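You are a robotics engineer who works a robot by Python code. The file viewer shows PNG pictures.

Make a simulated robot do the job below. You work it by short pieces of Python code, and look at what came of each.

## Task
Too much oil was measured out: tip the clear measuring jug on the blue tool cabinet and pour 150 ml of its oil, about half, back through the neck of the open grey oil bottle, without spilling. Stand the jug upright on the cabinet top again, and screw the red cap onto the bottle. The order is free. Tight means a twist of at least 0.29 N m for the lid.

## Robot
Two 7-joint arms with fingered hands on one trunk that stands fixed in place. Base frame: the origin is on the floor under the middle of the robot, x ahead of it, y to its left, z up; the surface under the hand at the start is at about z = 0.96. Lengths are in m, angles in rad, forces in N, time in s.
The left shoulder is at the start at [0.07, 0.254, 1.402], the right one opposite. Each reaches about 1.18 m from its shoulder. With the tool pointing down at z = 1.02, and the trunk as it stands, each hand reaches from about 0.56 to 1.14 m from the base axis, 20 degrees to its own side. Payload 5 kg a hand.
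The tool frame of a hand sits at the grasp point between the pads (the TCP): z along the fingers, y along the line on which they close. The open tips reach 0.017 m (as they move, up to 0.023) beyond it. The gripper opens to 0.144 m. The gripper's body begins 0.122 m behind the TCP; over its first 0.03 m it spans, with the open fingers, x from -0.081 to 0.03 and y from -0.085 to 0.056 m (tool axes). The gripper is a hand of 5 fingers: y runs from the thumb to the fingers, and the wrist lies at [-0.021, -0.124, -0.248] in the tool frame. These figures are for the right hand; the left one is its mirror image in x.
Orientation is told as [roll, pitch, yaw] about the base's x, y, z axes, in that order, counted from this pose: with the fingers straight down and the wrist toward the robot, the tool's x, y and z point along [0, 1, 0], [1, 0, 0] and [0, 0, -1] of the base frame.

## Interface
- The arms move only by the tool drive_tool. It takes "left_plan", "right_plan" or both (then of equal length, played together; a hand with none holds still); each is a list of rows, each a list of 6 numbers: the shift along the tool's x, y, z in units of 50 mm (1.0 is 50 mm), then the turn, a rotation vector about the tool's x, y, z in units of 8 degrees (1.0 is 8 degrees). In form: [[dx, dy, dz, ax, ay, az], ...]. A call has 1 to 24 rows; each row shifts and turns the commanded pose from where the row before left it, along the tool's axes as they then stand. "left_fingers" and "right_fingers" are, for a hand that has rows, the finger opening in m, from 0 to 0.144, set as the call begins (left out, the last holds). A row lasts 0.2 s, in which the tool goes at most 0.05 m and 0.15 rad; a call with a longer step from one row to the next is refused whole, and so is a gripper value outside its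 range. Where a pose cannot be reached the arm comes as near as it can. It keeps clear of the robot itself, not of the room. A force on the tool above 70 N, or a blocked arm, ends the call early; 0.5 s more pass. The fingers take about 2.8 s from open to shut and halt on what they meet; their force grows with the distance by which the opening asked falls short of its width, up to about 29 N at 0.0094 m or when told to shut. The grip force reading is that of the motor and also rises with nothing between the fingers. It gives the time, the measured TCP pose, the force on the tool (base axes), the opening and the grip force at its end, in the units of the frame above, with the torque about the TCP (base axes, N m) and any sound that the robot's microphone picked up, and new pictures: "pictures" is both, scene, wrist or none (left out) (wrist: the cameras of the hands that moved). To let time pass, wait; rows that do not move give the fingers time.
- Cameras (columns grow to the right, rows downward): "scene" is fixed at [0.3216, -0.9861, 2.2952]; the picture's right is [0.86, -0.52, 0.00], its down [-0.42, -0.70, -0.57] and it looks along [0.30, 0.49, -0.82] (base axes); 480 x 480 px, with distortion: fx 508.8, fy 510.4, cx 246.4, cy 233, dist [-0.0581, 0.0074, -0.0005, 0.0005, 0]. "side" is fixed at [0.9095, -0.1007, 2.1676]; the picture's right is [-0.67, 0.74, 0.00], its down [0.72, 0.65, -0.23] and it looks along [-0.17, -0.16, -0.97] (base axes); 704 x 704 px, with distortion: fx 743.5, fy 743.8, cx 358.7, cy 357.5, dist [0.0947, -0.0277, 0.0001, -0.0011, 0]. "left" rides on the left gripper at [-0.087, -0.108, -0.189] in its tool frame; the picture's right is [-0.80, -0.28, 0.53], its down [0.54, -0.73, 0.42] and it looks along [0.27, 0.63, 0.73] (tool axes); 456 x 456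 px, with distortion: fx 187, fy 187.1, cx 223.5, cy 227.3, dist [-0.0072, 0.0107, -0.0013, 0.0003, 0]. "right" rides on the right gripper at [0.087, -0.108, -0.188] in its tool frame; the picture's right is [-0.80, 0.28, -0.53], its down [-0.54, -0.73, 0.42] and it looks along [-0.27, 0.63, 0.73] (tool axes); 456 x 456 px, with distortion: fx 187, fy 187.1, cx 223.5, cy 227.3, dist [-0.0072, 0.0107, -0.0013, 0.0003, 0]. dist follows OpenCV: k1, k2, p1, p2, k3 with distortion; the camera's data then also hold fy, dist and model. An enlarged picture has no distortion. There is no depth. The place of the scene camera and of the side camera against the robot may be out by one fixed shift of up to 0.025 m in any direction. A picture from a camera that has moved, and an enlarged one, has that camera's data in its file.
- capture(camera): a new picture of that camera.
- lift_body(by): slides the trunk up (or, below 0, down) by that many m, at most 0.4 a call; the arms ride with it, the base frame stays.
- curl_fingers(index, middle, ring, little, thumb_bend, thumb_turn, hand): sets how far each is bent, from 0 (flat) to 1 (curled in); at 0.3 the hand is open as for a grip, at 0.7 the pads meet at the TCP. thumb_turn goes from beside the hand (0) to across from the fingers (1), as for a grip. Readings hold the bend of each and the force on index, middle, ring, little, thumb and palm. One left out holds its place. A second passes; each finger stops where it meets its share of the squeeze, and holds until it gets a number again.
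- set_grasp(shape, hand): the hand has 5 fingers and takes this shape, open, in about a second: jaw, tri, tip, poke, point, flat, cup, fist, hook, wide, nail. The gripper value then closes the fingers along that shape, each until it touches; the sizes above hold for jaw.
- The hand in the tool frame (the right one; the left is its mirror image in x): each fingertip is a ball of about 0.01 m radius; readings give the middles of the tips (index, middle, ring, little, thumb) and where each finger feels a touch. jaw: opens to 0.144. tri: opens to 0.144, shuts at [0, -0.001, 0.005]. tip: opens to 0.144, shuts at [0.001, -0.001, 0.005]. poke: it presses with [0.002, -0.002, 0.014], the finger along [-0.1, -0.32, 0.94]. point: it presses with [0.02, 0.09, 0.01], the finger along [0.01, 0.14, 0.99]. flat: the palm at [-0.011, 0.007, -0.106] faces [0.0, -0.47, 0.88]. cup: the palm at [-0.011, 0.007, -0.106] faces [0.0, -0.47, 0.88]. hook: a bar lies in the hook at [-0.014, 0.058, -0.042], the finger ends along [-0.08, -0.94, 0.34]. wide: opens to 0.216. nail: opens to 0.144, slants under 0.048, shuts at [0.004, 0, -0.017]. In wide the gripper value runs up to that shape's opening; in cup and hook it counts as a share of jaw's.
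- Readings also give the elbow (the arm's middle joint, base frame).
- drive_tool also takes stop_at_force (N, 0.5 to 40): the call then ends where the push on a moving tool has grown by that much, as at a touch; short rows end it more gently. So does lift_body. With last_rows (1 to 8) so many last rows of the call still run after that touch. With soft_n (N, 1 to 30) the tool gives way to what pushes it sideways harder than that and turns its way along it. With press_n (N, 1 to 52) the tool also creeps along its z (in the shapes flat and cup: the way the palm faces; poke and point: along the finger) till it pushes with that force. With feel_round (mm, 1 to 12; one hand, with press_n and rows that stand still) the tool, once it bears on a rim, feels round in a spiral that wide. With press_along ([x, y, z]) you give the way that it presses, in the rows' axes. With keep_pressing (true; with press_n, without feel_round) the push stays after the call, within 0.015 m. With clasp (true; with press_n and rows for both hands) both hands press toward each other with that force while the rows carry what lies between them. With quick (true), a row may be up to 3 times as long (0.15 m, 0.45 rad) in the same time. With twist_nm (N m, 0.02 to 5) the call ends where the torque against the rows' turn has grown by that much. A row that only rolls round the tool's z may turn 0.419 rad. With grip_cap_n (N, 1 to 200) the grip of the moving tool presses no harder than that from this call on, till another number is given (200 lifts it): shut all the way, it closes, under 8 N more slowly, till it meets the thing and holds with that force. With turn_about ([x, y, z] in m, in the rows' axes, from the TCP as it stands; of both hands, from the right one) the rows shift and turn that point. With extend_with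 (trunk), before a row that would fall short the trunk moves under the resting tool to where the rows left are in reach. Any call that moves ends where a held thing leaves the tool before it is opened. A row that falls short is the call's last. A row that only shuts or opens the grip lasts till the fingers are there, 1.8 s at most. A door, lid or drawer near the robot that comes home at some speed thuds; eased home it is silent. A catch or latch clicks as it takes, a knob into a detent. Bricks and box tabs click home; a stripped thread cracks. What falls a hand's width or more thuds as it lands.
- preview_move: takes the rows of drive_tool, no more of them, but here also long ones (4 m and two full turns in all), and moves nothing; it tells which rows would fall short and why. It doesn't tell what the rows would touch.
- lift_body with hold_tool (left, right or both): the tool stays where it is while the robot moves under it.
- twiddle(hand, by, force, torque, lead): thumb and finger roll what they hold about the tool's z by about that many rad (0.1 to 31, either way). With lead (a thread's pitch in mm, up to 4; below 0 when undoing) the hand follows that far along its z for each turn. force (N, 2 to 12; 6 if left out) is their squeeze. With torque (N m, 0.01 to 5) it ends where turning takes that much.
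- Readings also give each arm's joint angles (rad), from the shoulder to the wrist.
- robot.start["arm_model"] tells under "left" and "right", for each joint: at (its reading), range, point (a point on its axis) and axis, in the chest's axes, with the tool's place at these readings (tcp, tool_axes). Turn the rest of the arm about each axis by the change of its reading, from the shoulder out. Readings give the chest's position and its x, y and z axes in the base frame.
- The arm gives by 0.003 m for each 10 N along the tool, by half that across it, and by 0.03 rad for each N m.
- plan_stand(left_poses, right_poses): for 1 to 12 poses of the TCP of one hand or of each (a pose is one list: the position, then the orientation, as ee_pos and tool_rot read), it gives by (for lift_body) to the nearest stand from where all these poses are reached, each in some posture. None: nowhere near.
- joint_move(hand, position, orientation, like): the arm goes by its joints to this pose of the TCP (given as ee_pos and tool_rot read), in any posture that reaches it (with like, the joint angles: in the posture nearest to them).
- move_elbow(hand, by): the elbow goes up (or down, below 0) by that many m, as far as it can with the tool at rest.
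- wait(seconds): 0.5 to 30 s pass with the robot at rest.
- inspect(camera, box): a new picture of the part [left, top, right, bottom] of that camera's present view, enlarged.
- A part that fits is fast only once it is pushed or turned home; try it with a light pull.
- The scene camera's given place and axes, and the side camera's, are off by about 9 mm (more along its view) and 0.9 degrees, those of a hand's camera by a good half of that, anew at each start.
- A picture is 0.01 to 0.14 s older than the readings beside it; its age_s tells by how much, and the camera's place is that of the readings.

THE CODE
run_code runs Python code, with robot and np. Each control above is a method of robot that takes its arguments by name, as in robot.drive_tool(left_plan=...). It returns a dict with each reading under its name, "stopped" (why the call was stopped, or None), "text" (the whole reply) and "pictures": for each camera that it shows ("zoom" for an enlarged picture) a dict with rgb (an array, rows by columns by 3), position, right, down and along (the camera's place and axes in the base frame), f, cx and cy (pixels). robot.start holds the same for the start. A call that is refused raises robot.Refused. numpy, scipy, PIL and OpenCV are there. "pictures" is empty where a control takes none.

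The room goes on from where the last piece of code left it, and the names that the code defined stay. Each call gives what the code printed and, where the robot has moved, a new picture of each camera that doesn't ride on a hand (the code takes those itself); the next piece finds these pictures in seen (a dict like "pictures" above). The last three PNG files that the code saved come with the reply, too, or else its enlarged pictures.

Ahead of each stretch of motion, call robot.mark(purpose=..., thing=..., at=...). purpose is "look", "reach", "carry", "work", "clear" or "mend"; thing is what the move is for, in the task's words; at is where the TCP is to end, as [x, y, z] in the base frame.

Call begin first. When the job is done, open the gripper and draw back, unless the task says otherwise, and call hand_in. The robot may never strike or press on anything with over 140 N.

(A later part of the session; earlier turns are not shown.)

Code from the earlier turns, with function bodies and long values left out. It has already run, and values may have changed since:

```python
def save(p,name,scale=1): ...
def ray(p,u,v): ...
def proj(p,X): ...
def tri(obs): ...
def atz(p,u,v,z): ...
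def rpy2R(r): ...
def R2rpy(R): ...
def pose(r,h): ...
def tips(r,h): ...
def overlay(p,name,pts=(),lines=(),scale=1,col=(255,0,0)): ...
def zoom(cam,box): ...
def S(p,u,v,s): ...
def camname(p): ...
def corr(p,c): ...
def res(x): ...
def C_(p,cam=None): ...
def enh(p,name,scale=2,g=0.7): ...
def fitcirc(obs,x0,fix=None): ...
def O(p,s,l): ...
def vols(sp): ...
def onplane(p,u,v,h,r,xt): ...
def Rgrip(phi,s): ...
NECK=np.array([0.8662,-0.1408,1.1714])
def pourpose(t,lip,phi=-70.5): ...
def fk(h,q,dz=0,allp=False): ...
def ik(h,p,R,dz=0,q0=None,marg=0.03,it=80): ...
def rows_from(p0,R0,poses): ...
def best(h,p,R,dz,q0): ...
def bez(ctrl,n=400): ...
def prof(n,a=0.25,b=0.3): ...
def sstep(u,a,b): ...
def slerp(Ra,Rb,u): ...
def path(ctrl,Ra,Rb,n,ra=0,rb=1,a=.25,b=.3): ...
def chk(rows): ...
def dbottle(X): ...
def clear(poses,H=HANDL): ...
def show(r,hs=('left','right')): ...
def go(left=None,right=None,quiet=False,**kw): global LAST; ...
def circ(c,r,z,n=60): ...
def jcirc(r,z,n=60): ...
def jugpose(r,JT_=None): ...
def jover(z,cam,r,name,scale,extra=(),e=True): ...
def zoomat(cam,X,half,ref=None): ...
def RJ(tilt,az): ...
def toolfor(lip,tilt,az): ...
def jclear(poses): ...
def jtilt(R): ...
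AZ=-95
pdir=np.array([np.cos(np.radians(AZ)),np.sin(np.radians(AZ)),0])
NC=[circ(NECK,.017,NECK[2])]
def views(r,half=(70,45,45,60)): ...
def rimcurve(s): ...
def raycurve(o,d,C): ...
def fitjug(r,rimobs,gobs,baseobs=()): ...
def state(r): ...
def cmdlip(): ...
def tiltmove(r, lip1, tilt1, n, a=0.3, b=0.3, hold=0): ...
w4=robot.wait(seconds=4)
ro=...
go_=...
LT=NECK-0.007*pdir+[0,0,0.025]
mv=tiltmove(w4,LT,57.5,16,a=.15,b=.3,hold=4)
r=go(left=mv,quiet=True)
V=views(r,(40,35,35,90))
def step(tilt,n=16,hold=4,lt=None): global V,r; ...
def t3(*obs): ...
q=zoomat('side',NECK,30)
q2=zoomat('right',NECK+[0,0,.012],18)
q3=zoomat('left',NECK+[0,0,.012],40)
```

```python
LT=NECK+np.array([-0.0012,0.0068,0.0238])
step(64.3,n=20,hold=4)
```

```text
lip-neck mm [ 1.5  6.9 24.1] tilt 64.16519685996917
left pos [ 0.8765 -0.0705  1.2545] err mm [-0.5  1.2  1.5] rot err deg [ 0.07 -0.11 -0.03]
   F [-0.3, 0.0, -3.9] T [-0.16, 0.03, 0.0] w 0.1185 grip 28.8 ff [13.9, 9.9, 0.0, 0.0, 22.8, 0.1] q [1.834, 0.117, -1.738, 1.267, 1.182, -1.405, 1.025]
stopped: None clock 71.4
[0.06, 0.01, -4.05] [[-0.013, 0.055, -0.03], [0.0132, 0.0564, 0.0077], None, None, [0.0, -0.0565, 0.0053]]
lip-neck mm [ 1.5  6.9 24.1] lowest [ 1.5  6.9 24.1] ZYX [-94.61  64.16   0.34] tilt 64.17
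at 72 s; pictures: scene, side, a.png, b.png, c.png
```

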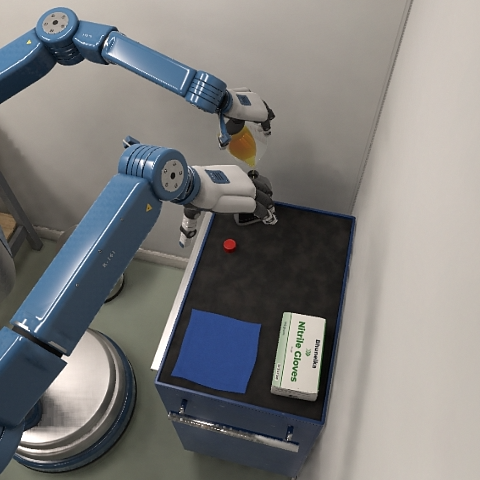

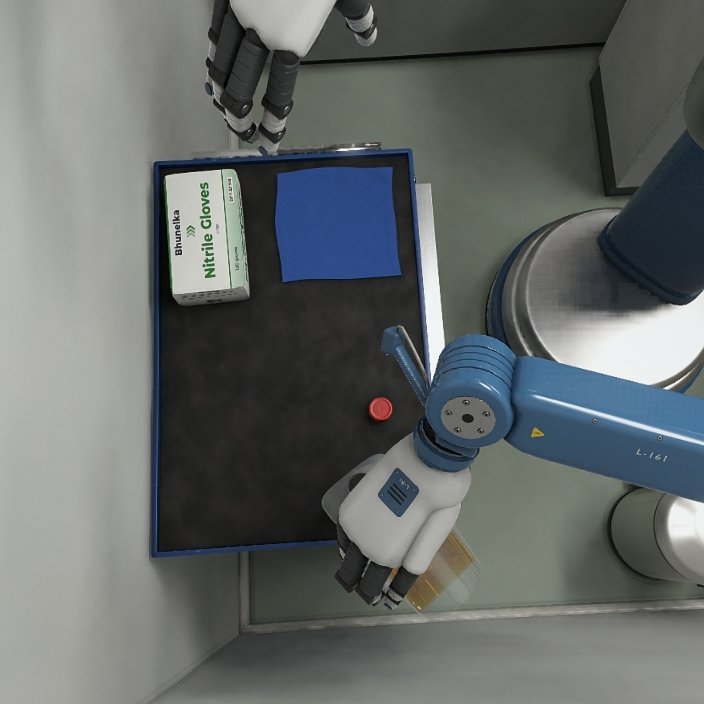

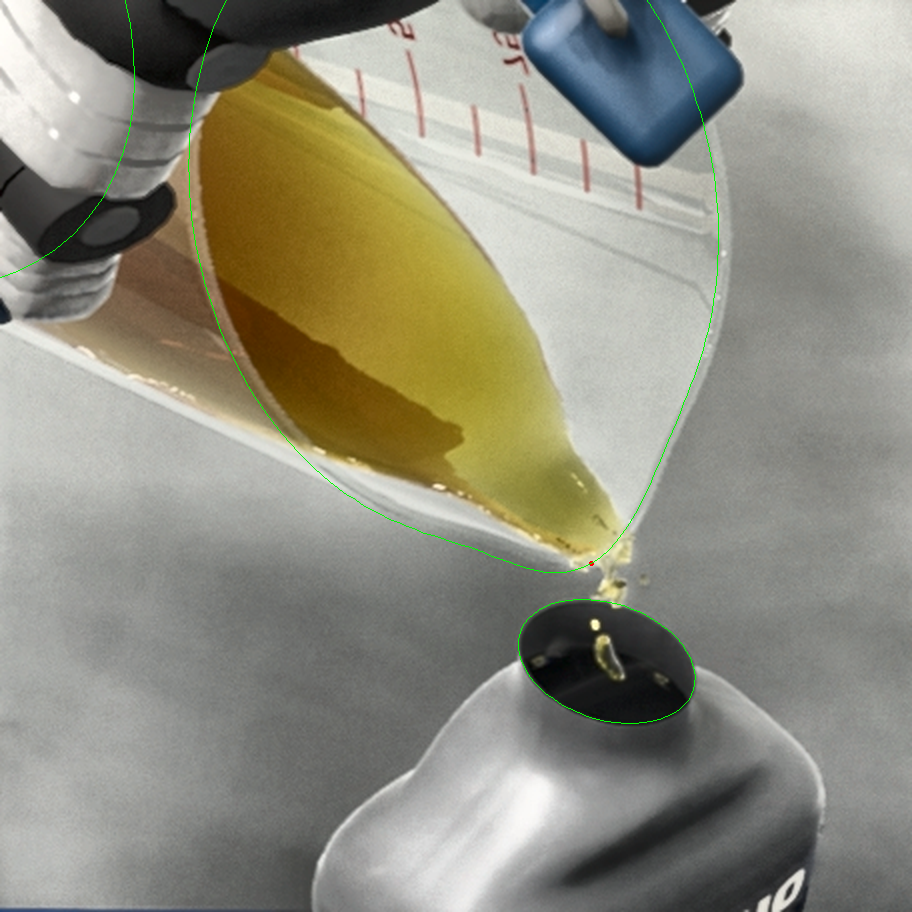

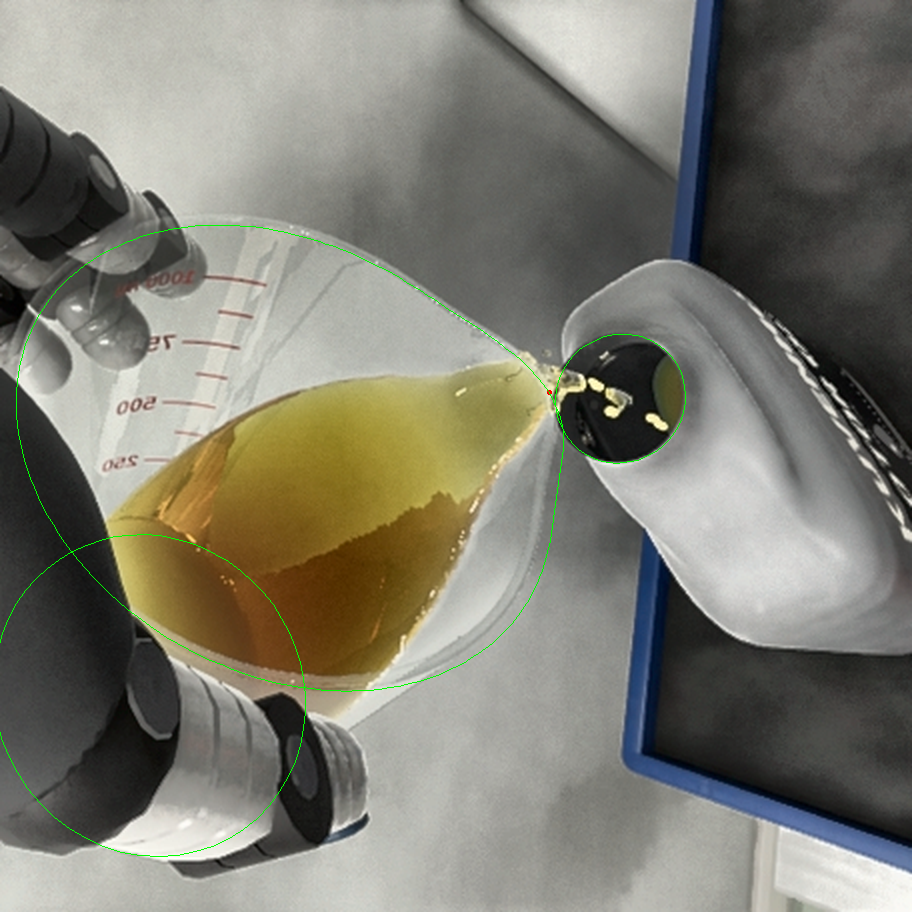

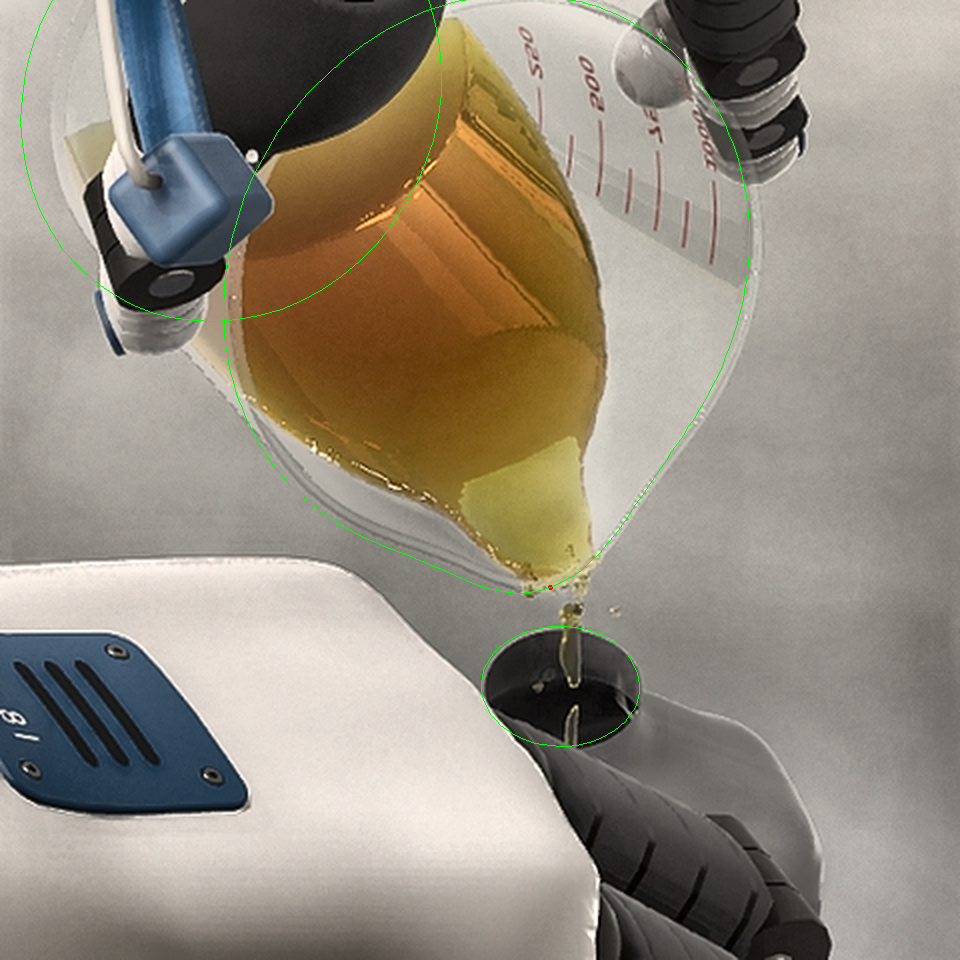

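```python
print('stream',*t3(S(V['right'],610,585,2),S(V['left'],572,381,2),S(V['scene'],572,613,2)))
r=robot.wait(seconds=5); print(r['left_mean force'],r['clock']); state(r)
V=views(r,(40,35,35,90))
jover(V['right'],'right',r,'a.png',2,NC); jover(V['left'],'left',r,'b.png',2,NC); jover(V['scene'],'scene',r,'c.png',2,NC)
```

```text
stream [ 3.4  2.6 18.7] [1.  1.  0.8]
[-0.06, -0.05, -3.94] 80.0
lip-neck mm [ 1.3  6.5 24.6] lowest [ 1.3  6.5 24.6] ZYX [-94.61  64.16   0.34] tilt 64.17
lip-neck mm [ 1.3  6.5 24.6] tilt 64.16519685996917
at 80 s; pictures: scene, side, a.png, b.png, c.png
```

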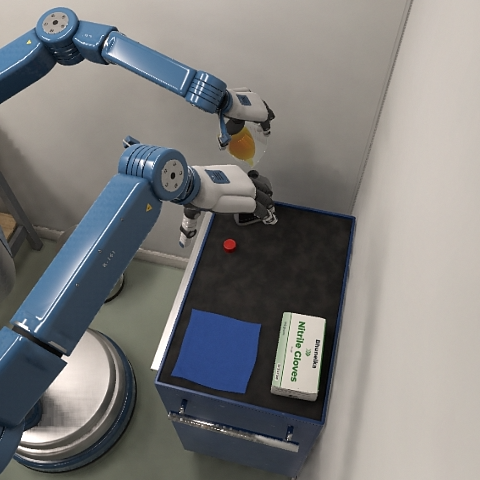

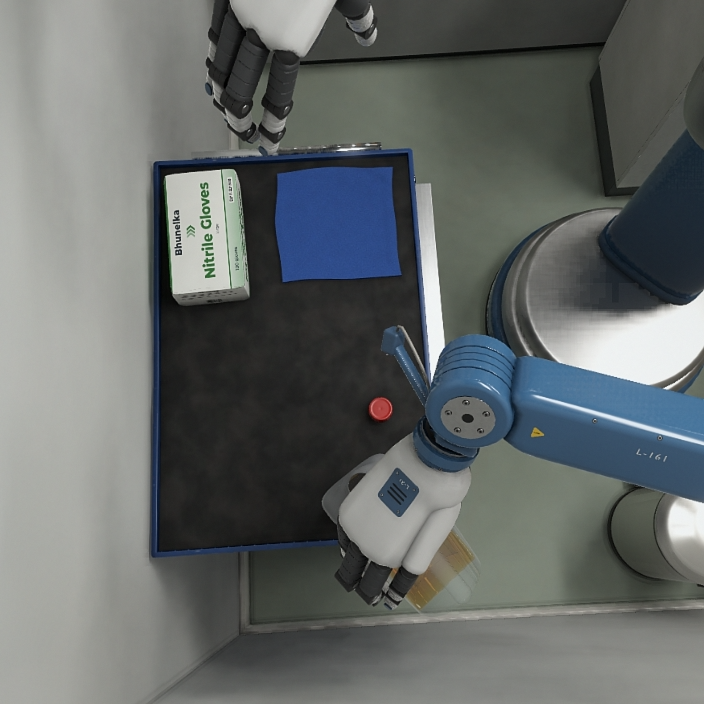

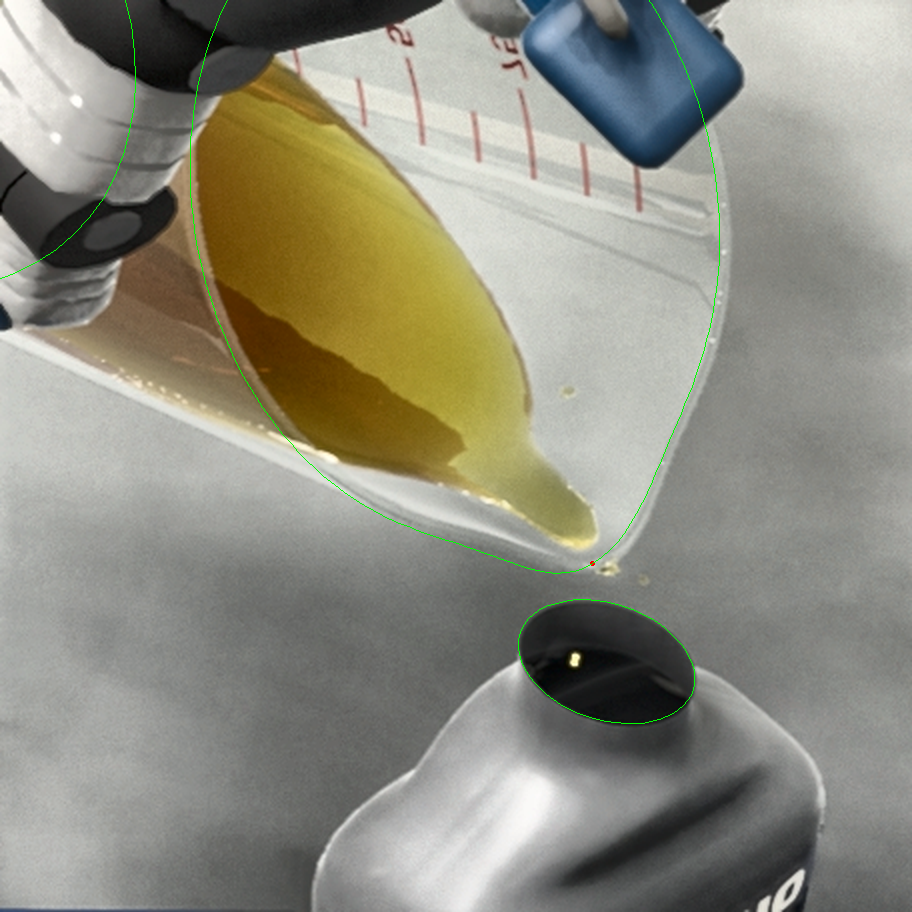

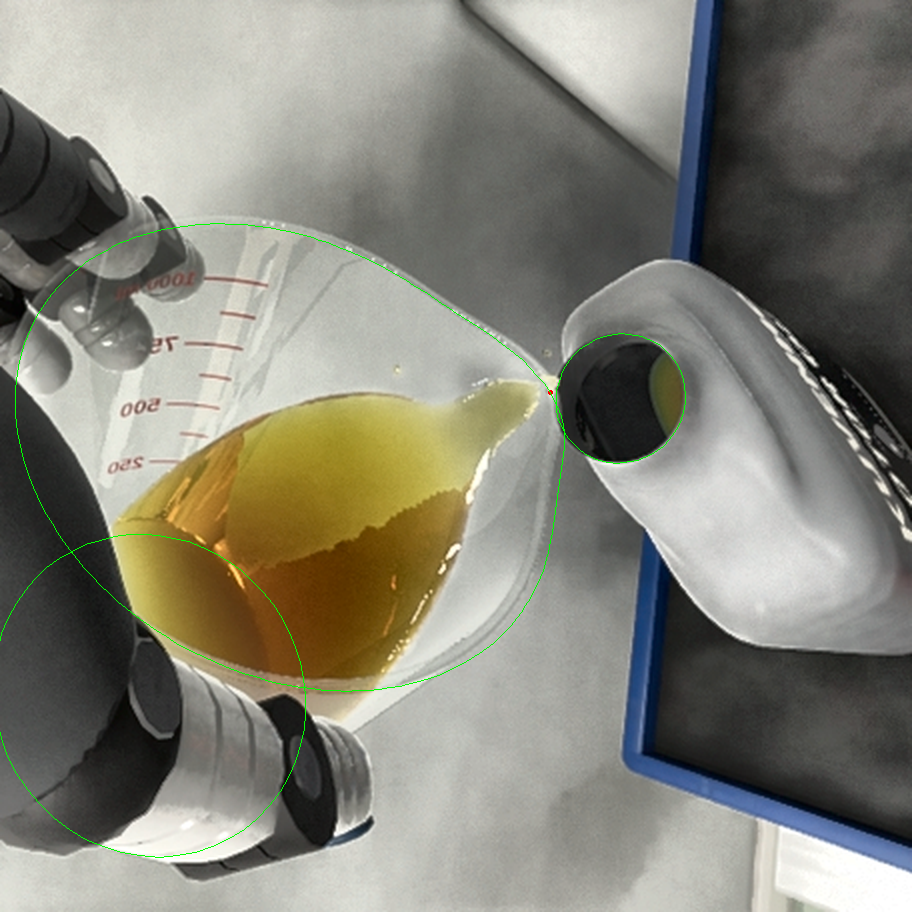

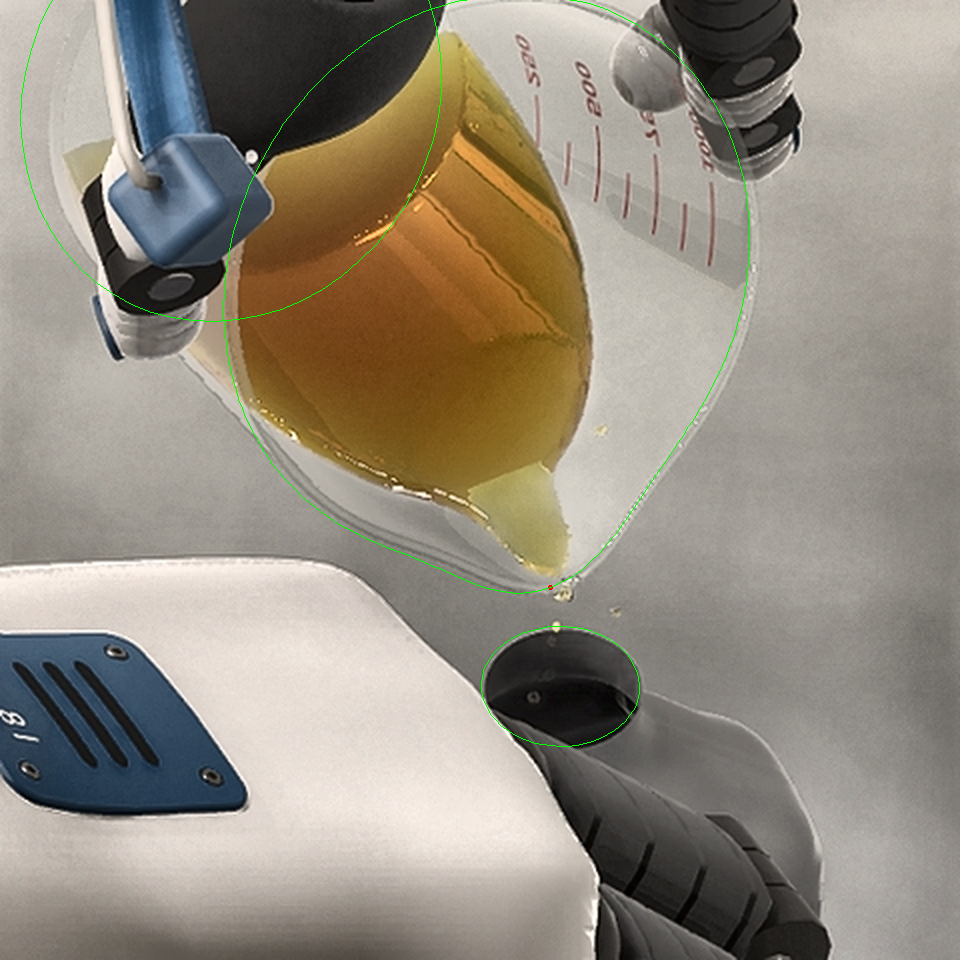

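```python
print('fixed droplet',*t3(S(V['right'],644,580,2),S(V['left'],548,352,2),S(V['scene'],616,611,2)))
print('lip drop',*t3(S(V['right'],608,568,2),S(V['left'],553,382,2),S(V['scene'],566,590,2)))
print('other',*t3(S(V['right'],568,391,2),S(V['left'],397,370,2),S(V['scene'],601,430,2)))
```

```text
fixed droplet [16.6  4.  10.8] [0.1 0.4 0.3]
lip drop [ 3.6  4.6 23.6] [0.2 0.3 0.5]
other [30.9 33.5 32.8] [0.2 0.7 0.6]
at 80 s; pictures: none, as the robot has not moved
```

```python
LT=NECK+np.array([-0.0012,0.0066,0.0243])
step(68.6,n=24,hold=0)
```

```text
lip-neck mm [-0.8  5.2 24.8] tilt 68.23230579375145
left pos [ 0.8741 -0.0765  1.2596] err mm [-0.2 -0.2  2.1] rot err deg [-0.3  -0.09 -0.05]
   F [-0.2, 0.1, -3.8] T [-0.14, -0.03, -0.05] w 0.1185 grip 28.6 ff [14.2, 9.6, 0.1, 0.1, 22.8, 0.0] q [1.854, 0.07, -1.766, 1.234, 1.183, -1.447, 1.004]
stopped: None clock 86.4
None [[-0.0128, 0.0549, -0.0297], [0.0143, 0.0553, 0.0066], None, None, [-0.0024, -0.0557, 0.006]]
lip-neck mm [-0.8  5.2 24.8] lowest [-0.8  5.2 24.8] ZYX [-94.98  68.23   0.03] tilt 68.23
at 87 s; pictures: scene, side, a.png, b.png, c.png
```

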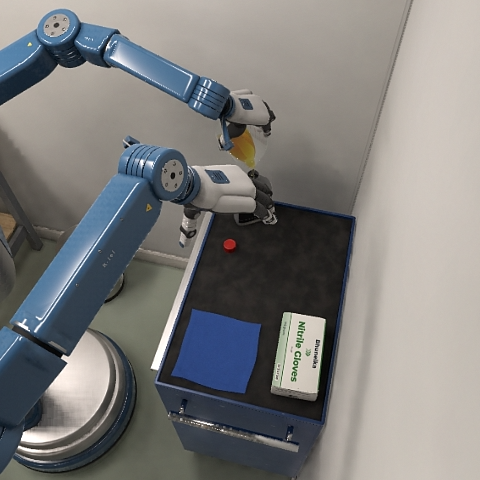

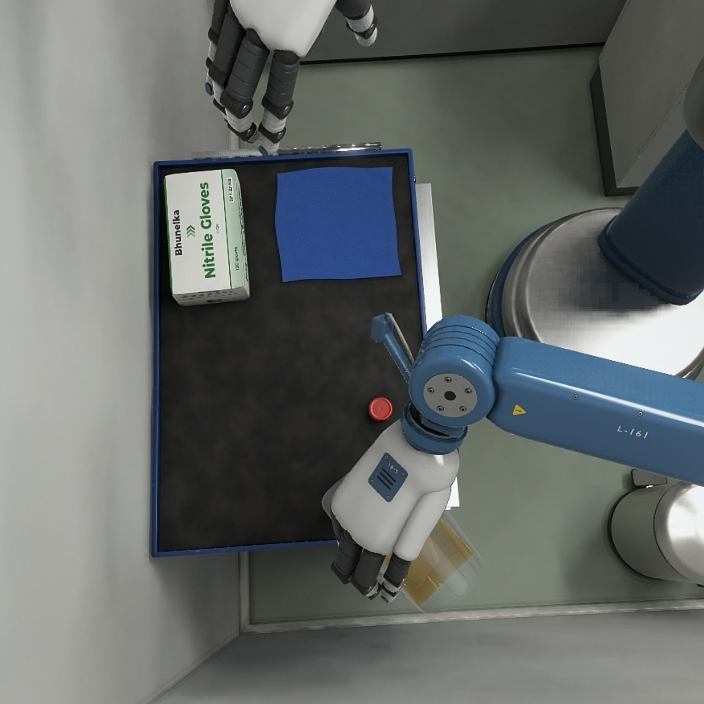

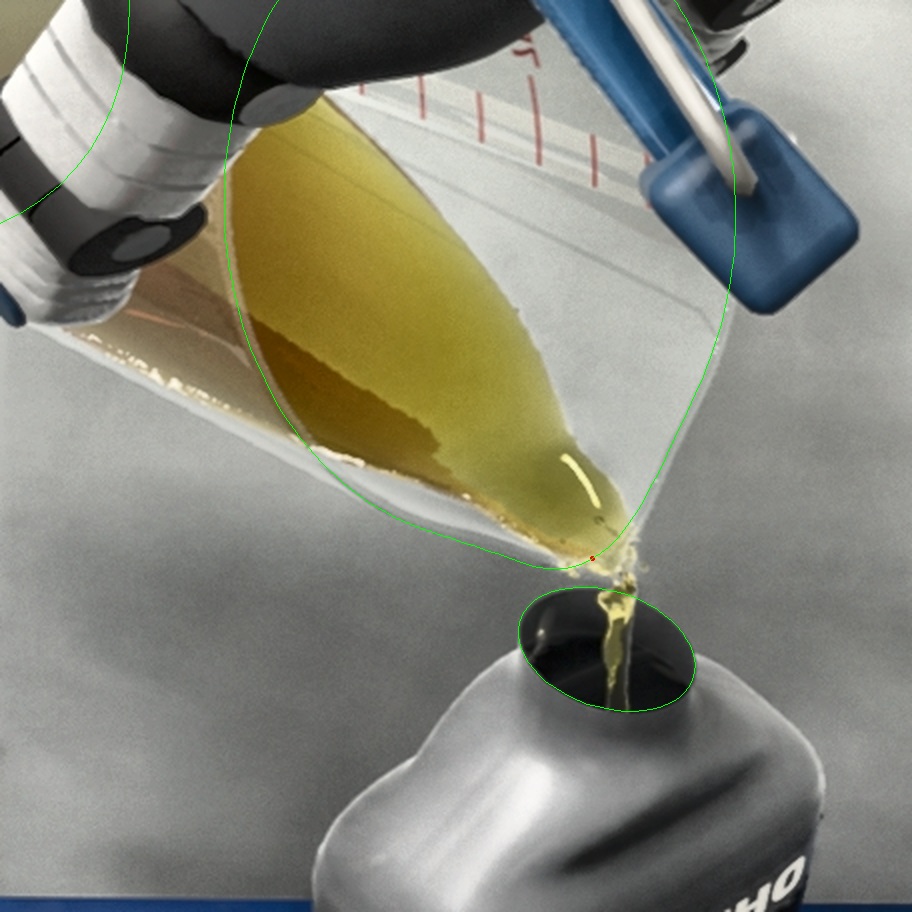

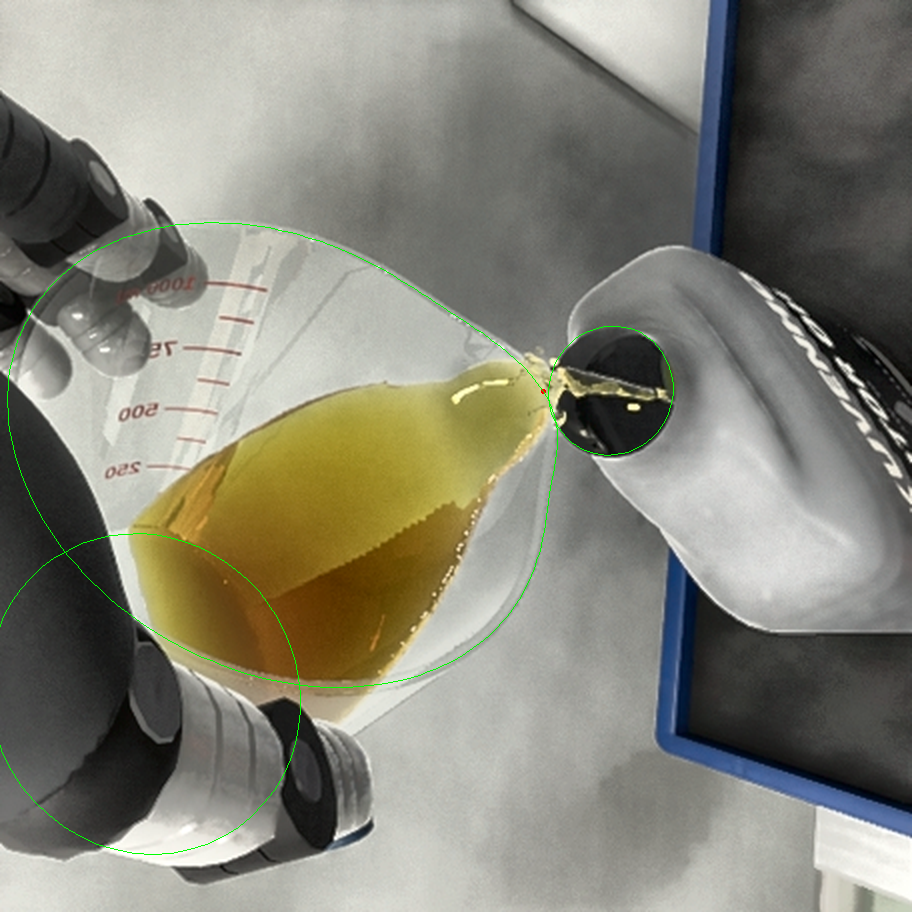

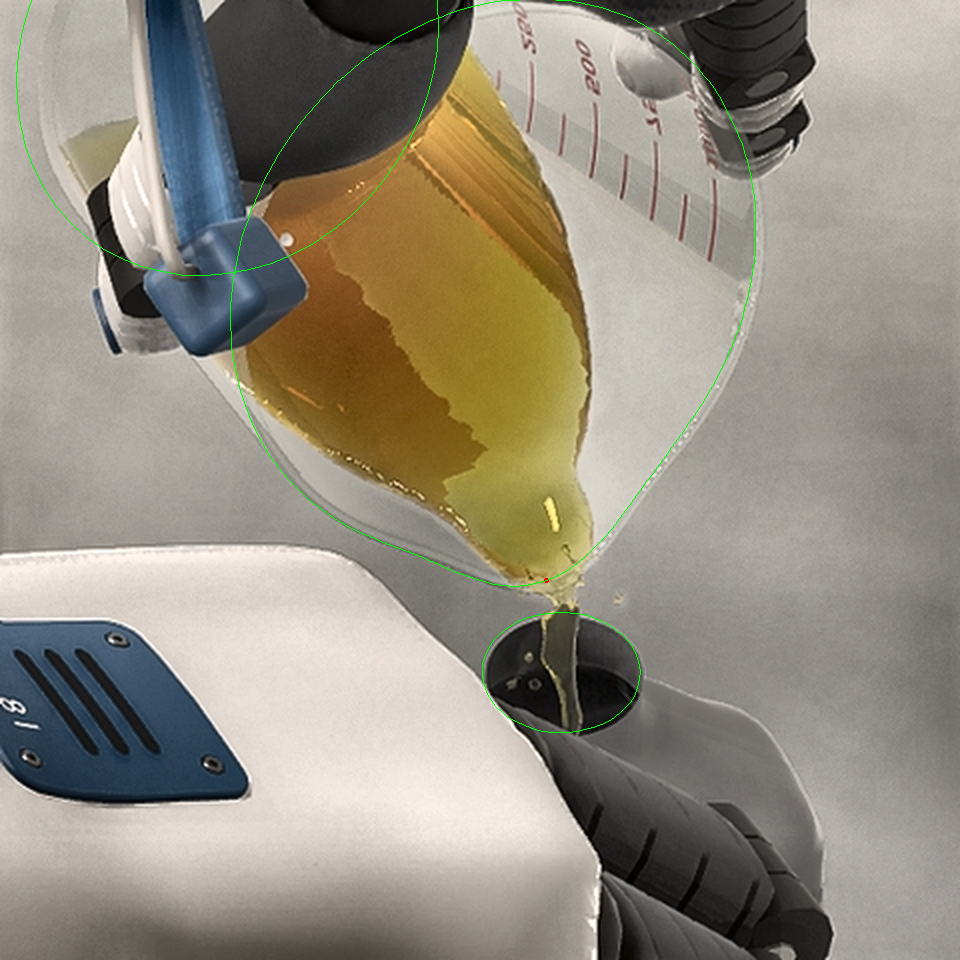

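```python
r=robot.wait(seconds=6); print(r['left_mean force'],r['clock']); state(r)
V=views(r,(40,45,35,90))
jover(V['right'],'right',r,'a.png',2,NC); jover(V['left'],'left',r,'b.png',2,NC); jover(V['scene'],'scene',r,'c.png',2,NC)
```

```text
[0.03, 0.0, -3.12] 95.9
lip-neck mm [-0.8  5.6 25.1] lowest [-0.8  5.6 25.1] ZYX [-94.98  68.35   0.03] tilt 68.35
lip-neck mm [-0.8  5.6 25.1] tilt 68.34688984294516
at 96 s; pictures: scene, side, a.png, b.png, c.png
```

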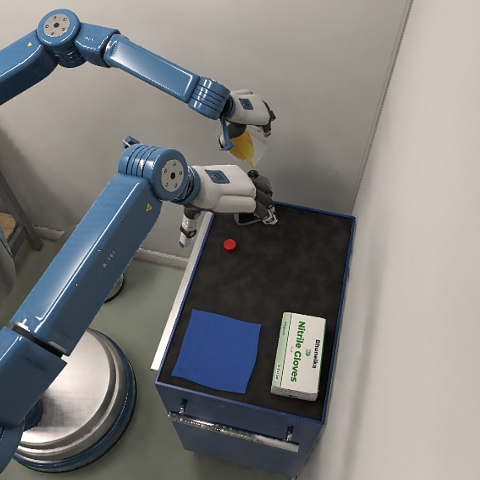

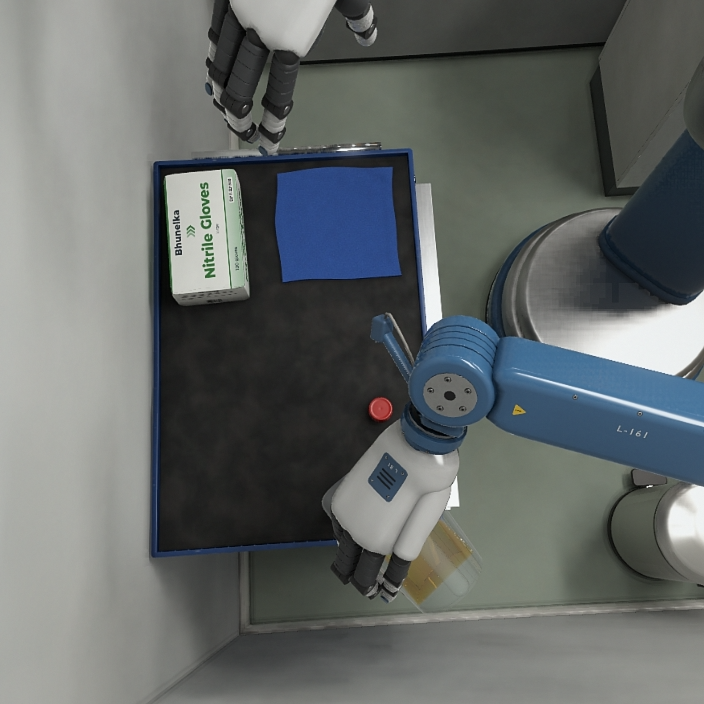

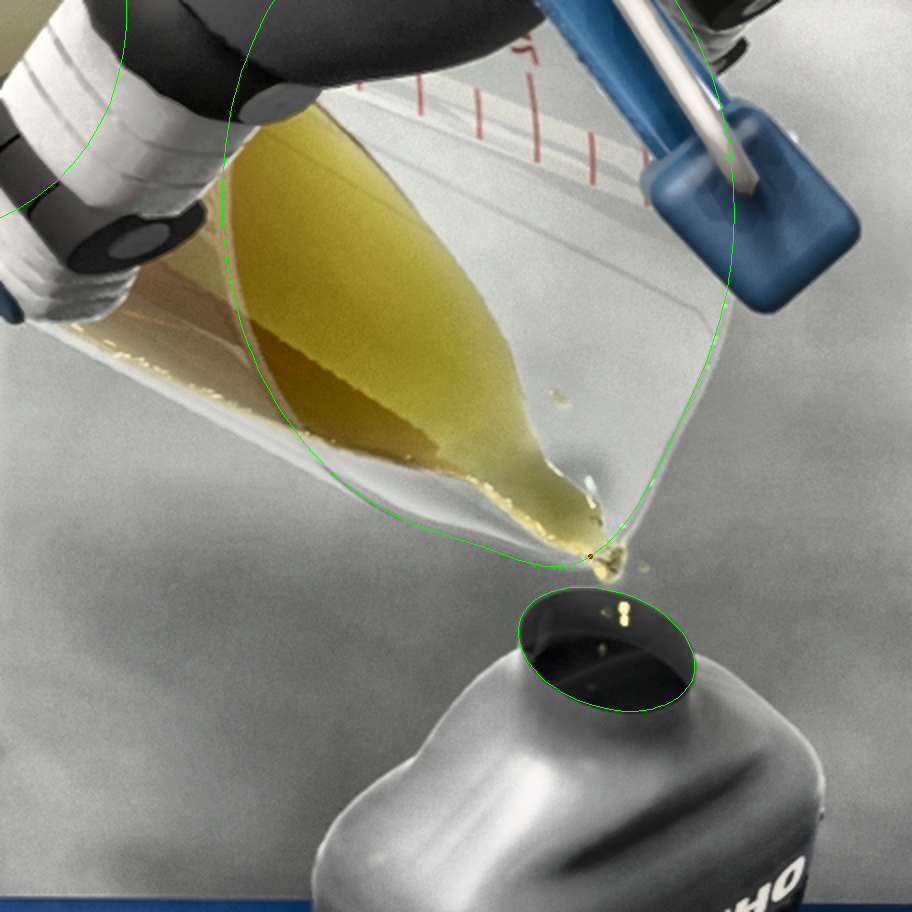

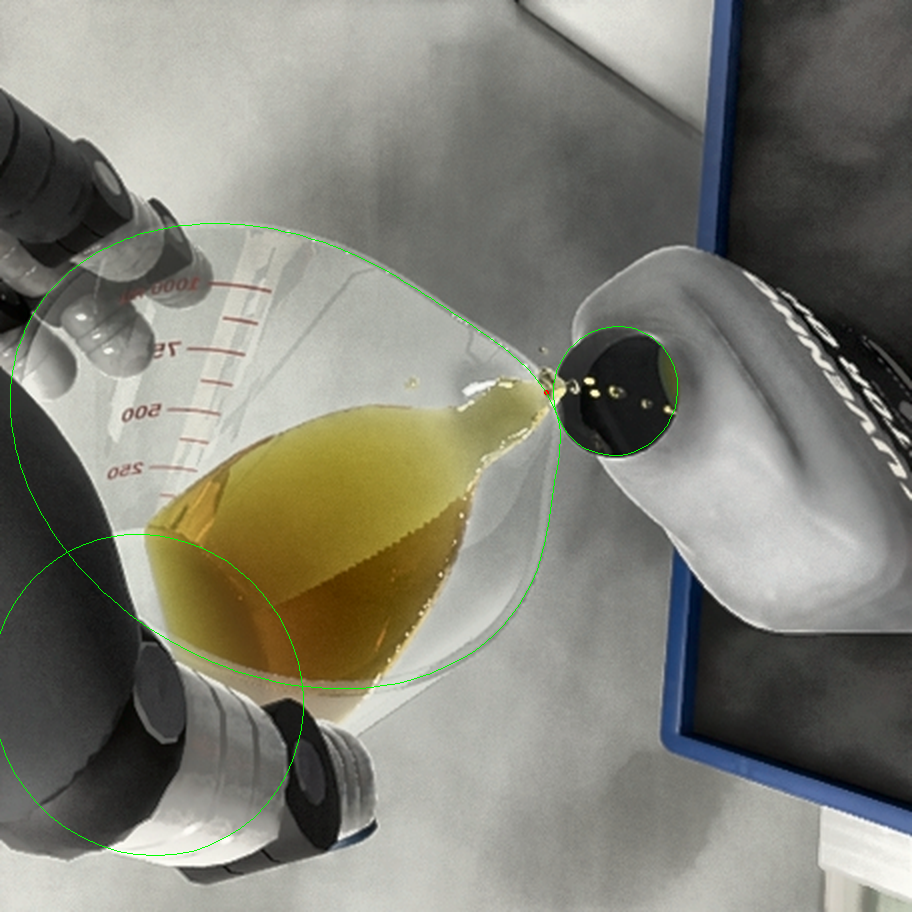

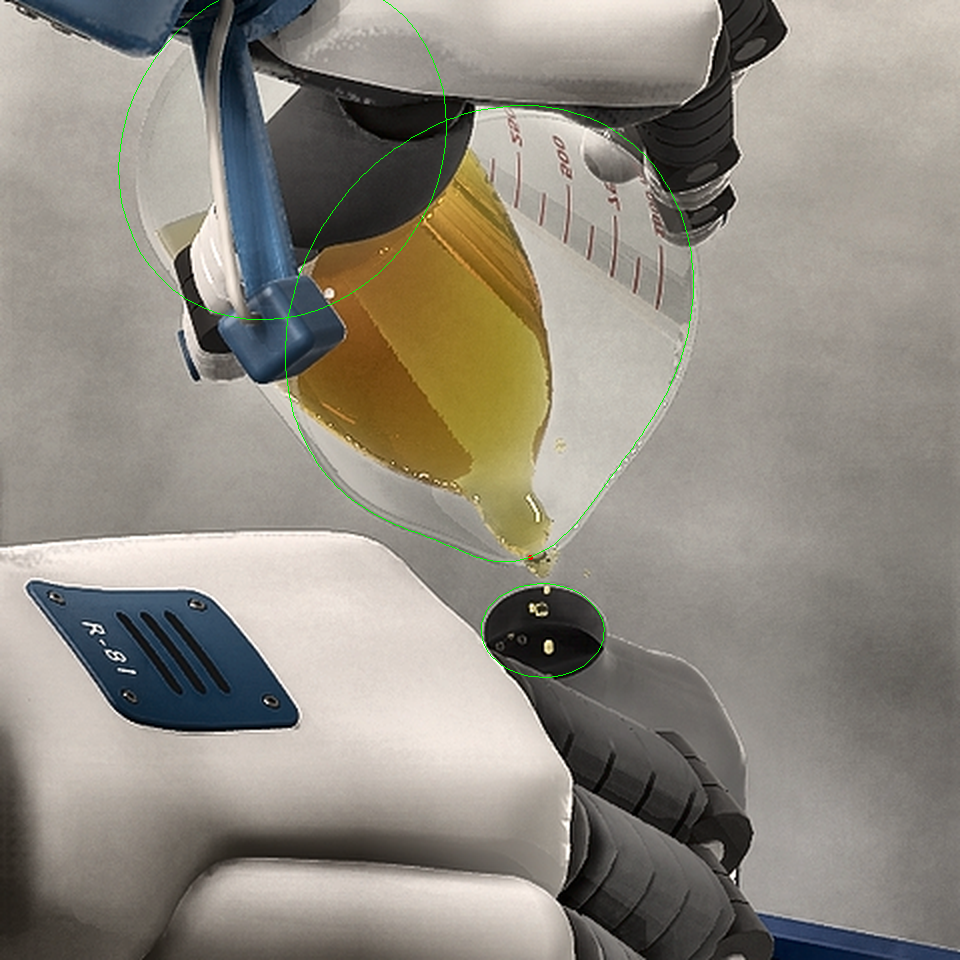

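```python
r=robot.wait(seconds=6); Fz=r['left_mean force'][2]; ml=(Fz+4.30)/9.81/0.87e-3; print(r['left_mean force'],r['clock'],ml)
if ml>143:
    mv=tiltmove(r,NECK+np.array([-0.0012,0.0056,0.027]),58,7,a=.3,b=.4)
    r=go(left=mv); w5=robot.wait(seconds=8); r=w5; print(w5['left_mean force'],(w5['left_mean force'][2]+4.30)/9.81/0.87e-3)
state(r)
V=views(r,(40,45,35,90))
jover(V['right'],'right',r,'a.png',2,NC); jover(V['left'],'left',r,'b.png',2,NC); jover(V['scene'],'scene',r,'c.png',2,NC)
```

```text
[0.06, -0.08, -3.13] 105.5 137.0874195929558
lip-neck mm [-0.8  5.6 25.1] lowest [-0.8  5.6 25.1] ZYX [-94.98  68.35   0.03] tilt 68.35
lip-neck mm [-0.8  5.6 25.1] tilt 68.34688984294516
at 105 s; pictures: scene, side, a.png, b.png, c.png
```

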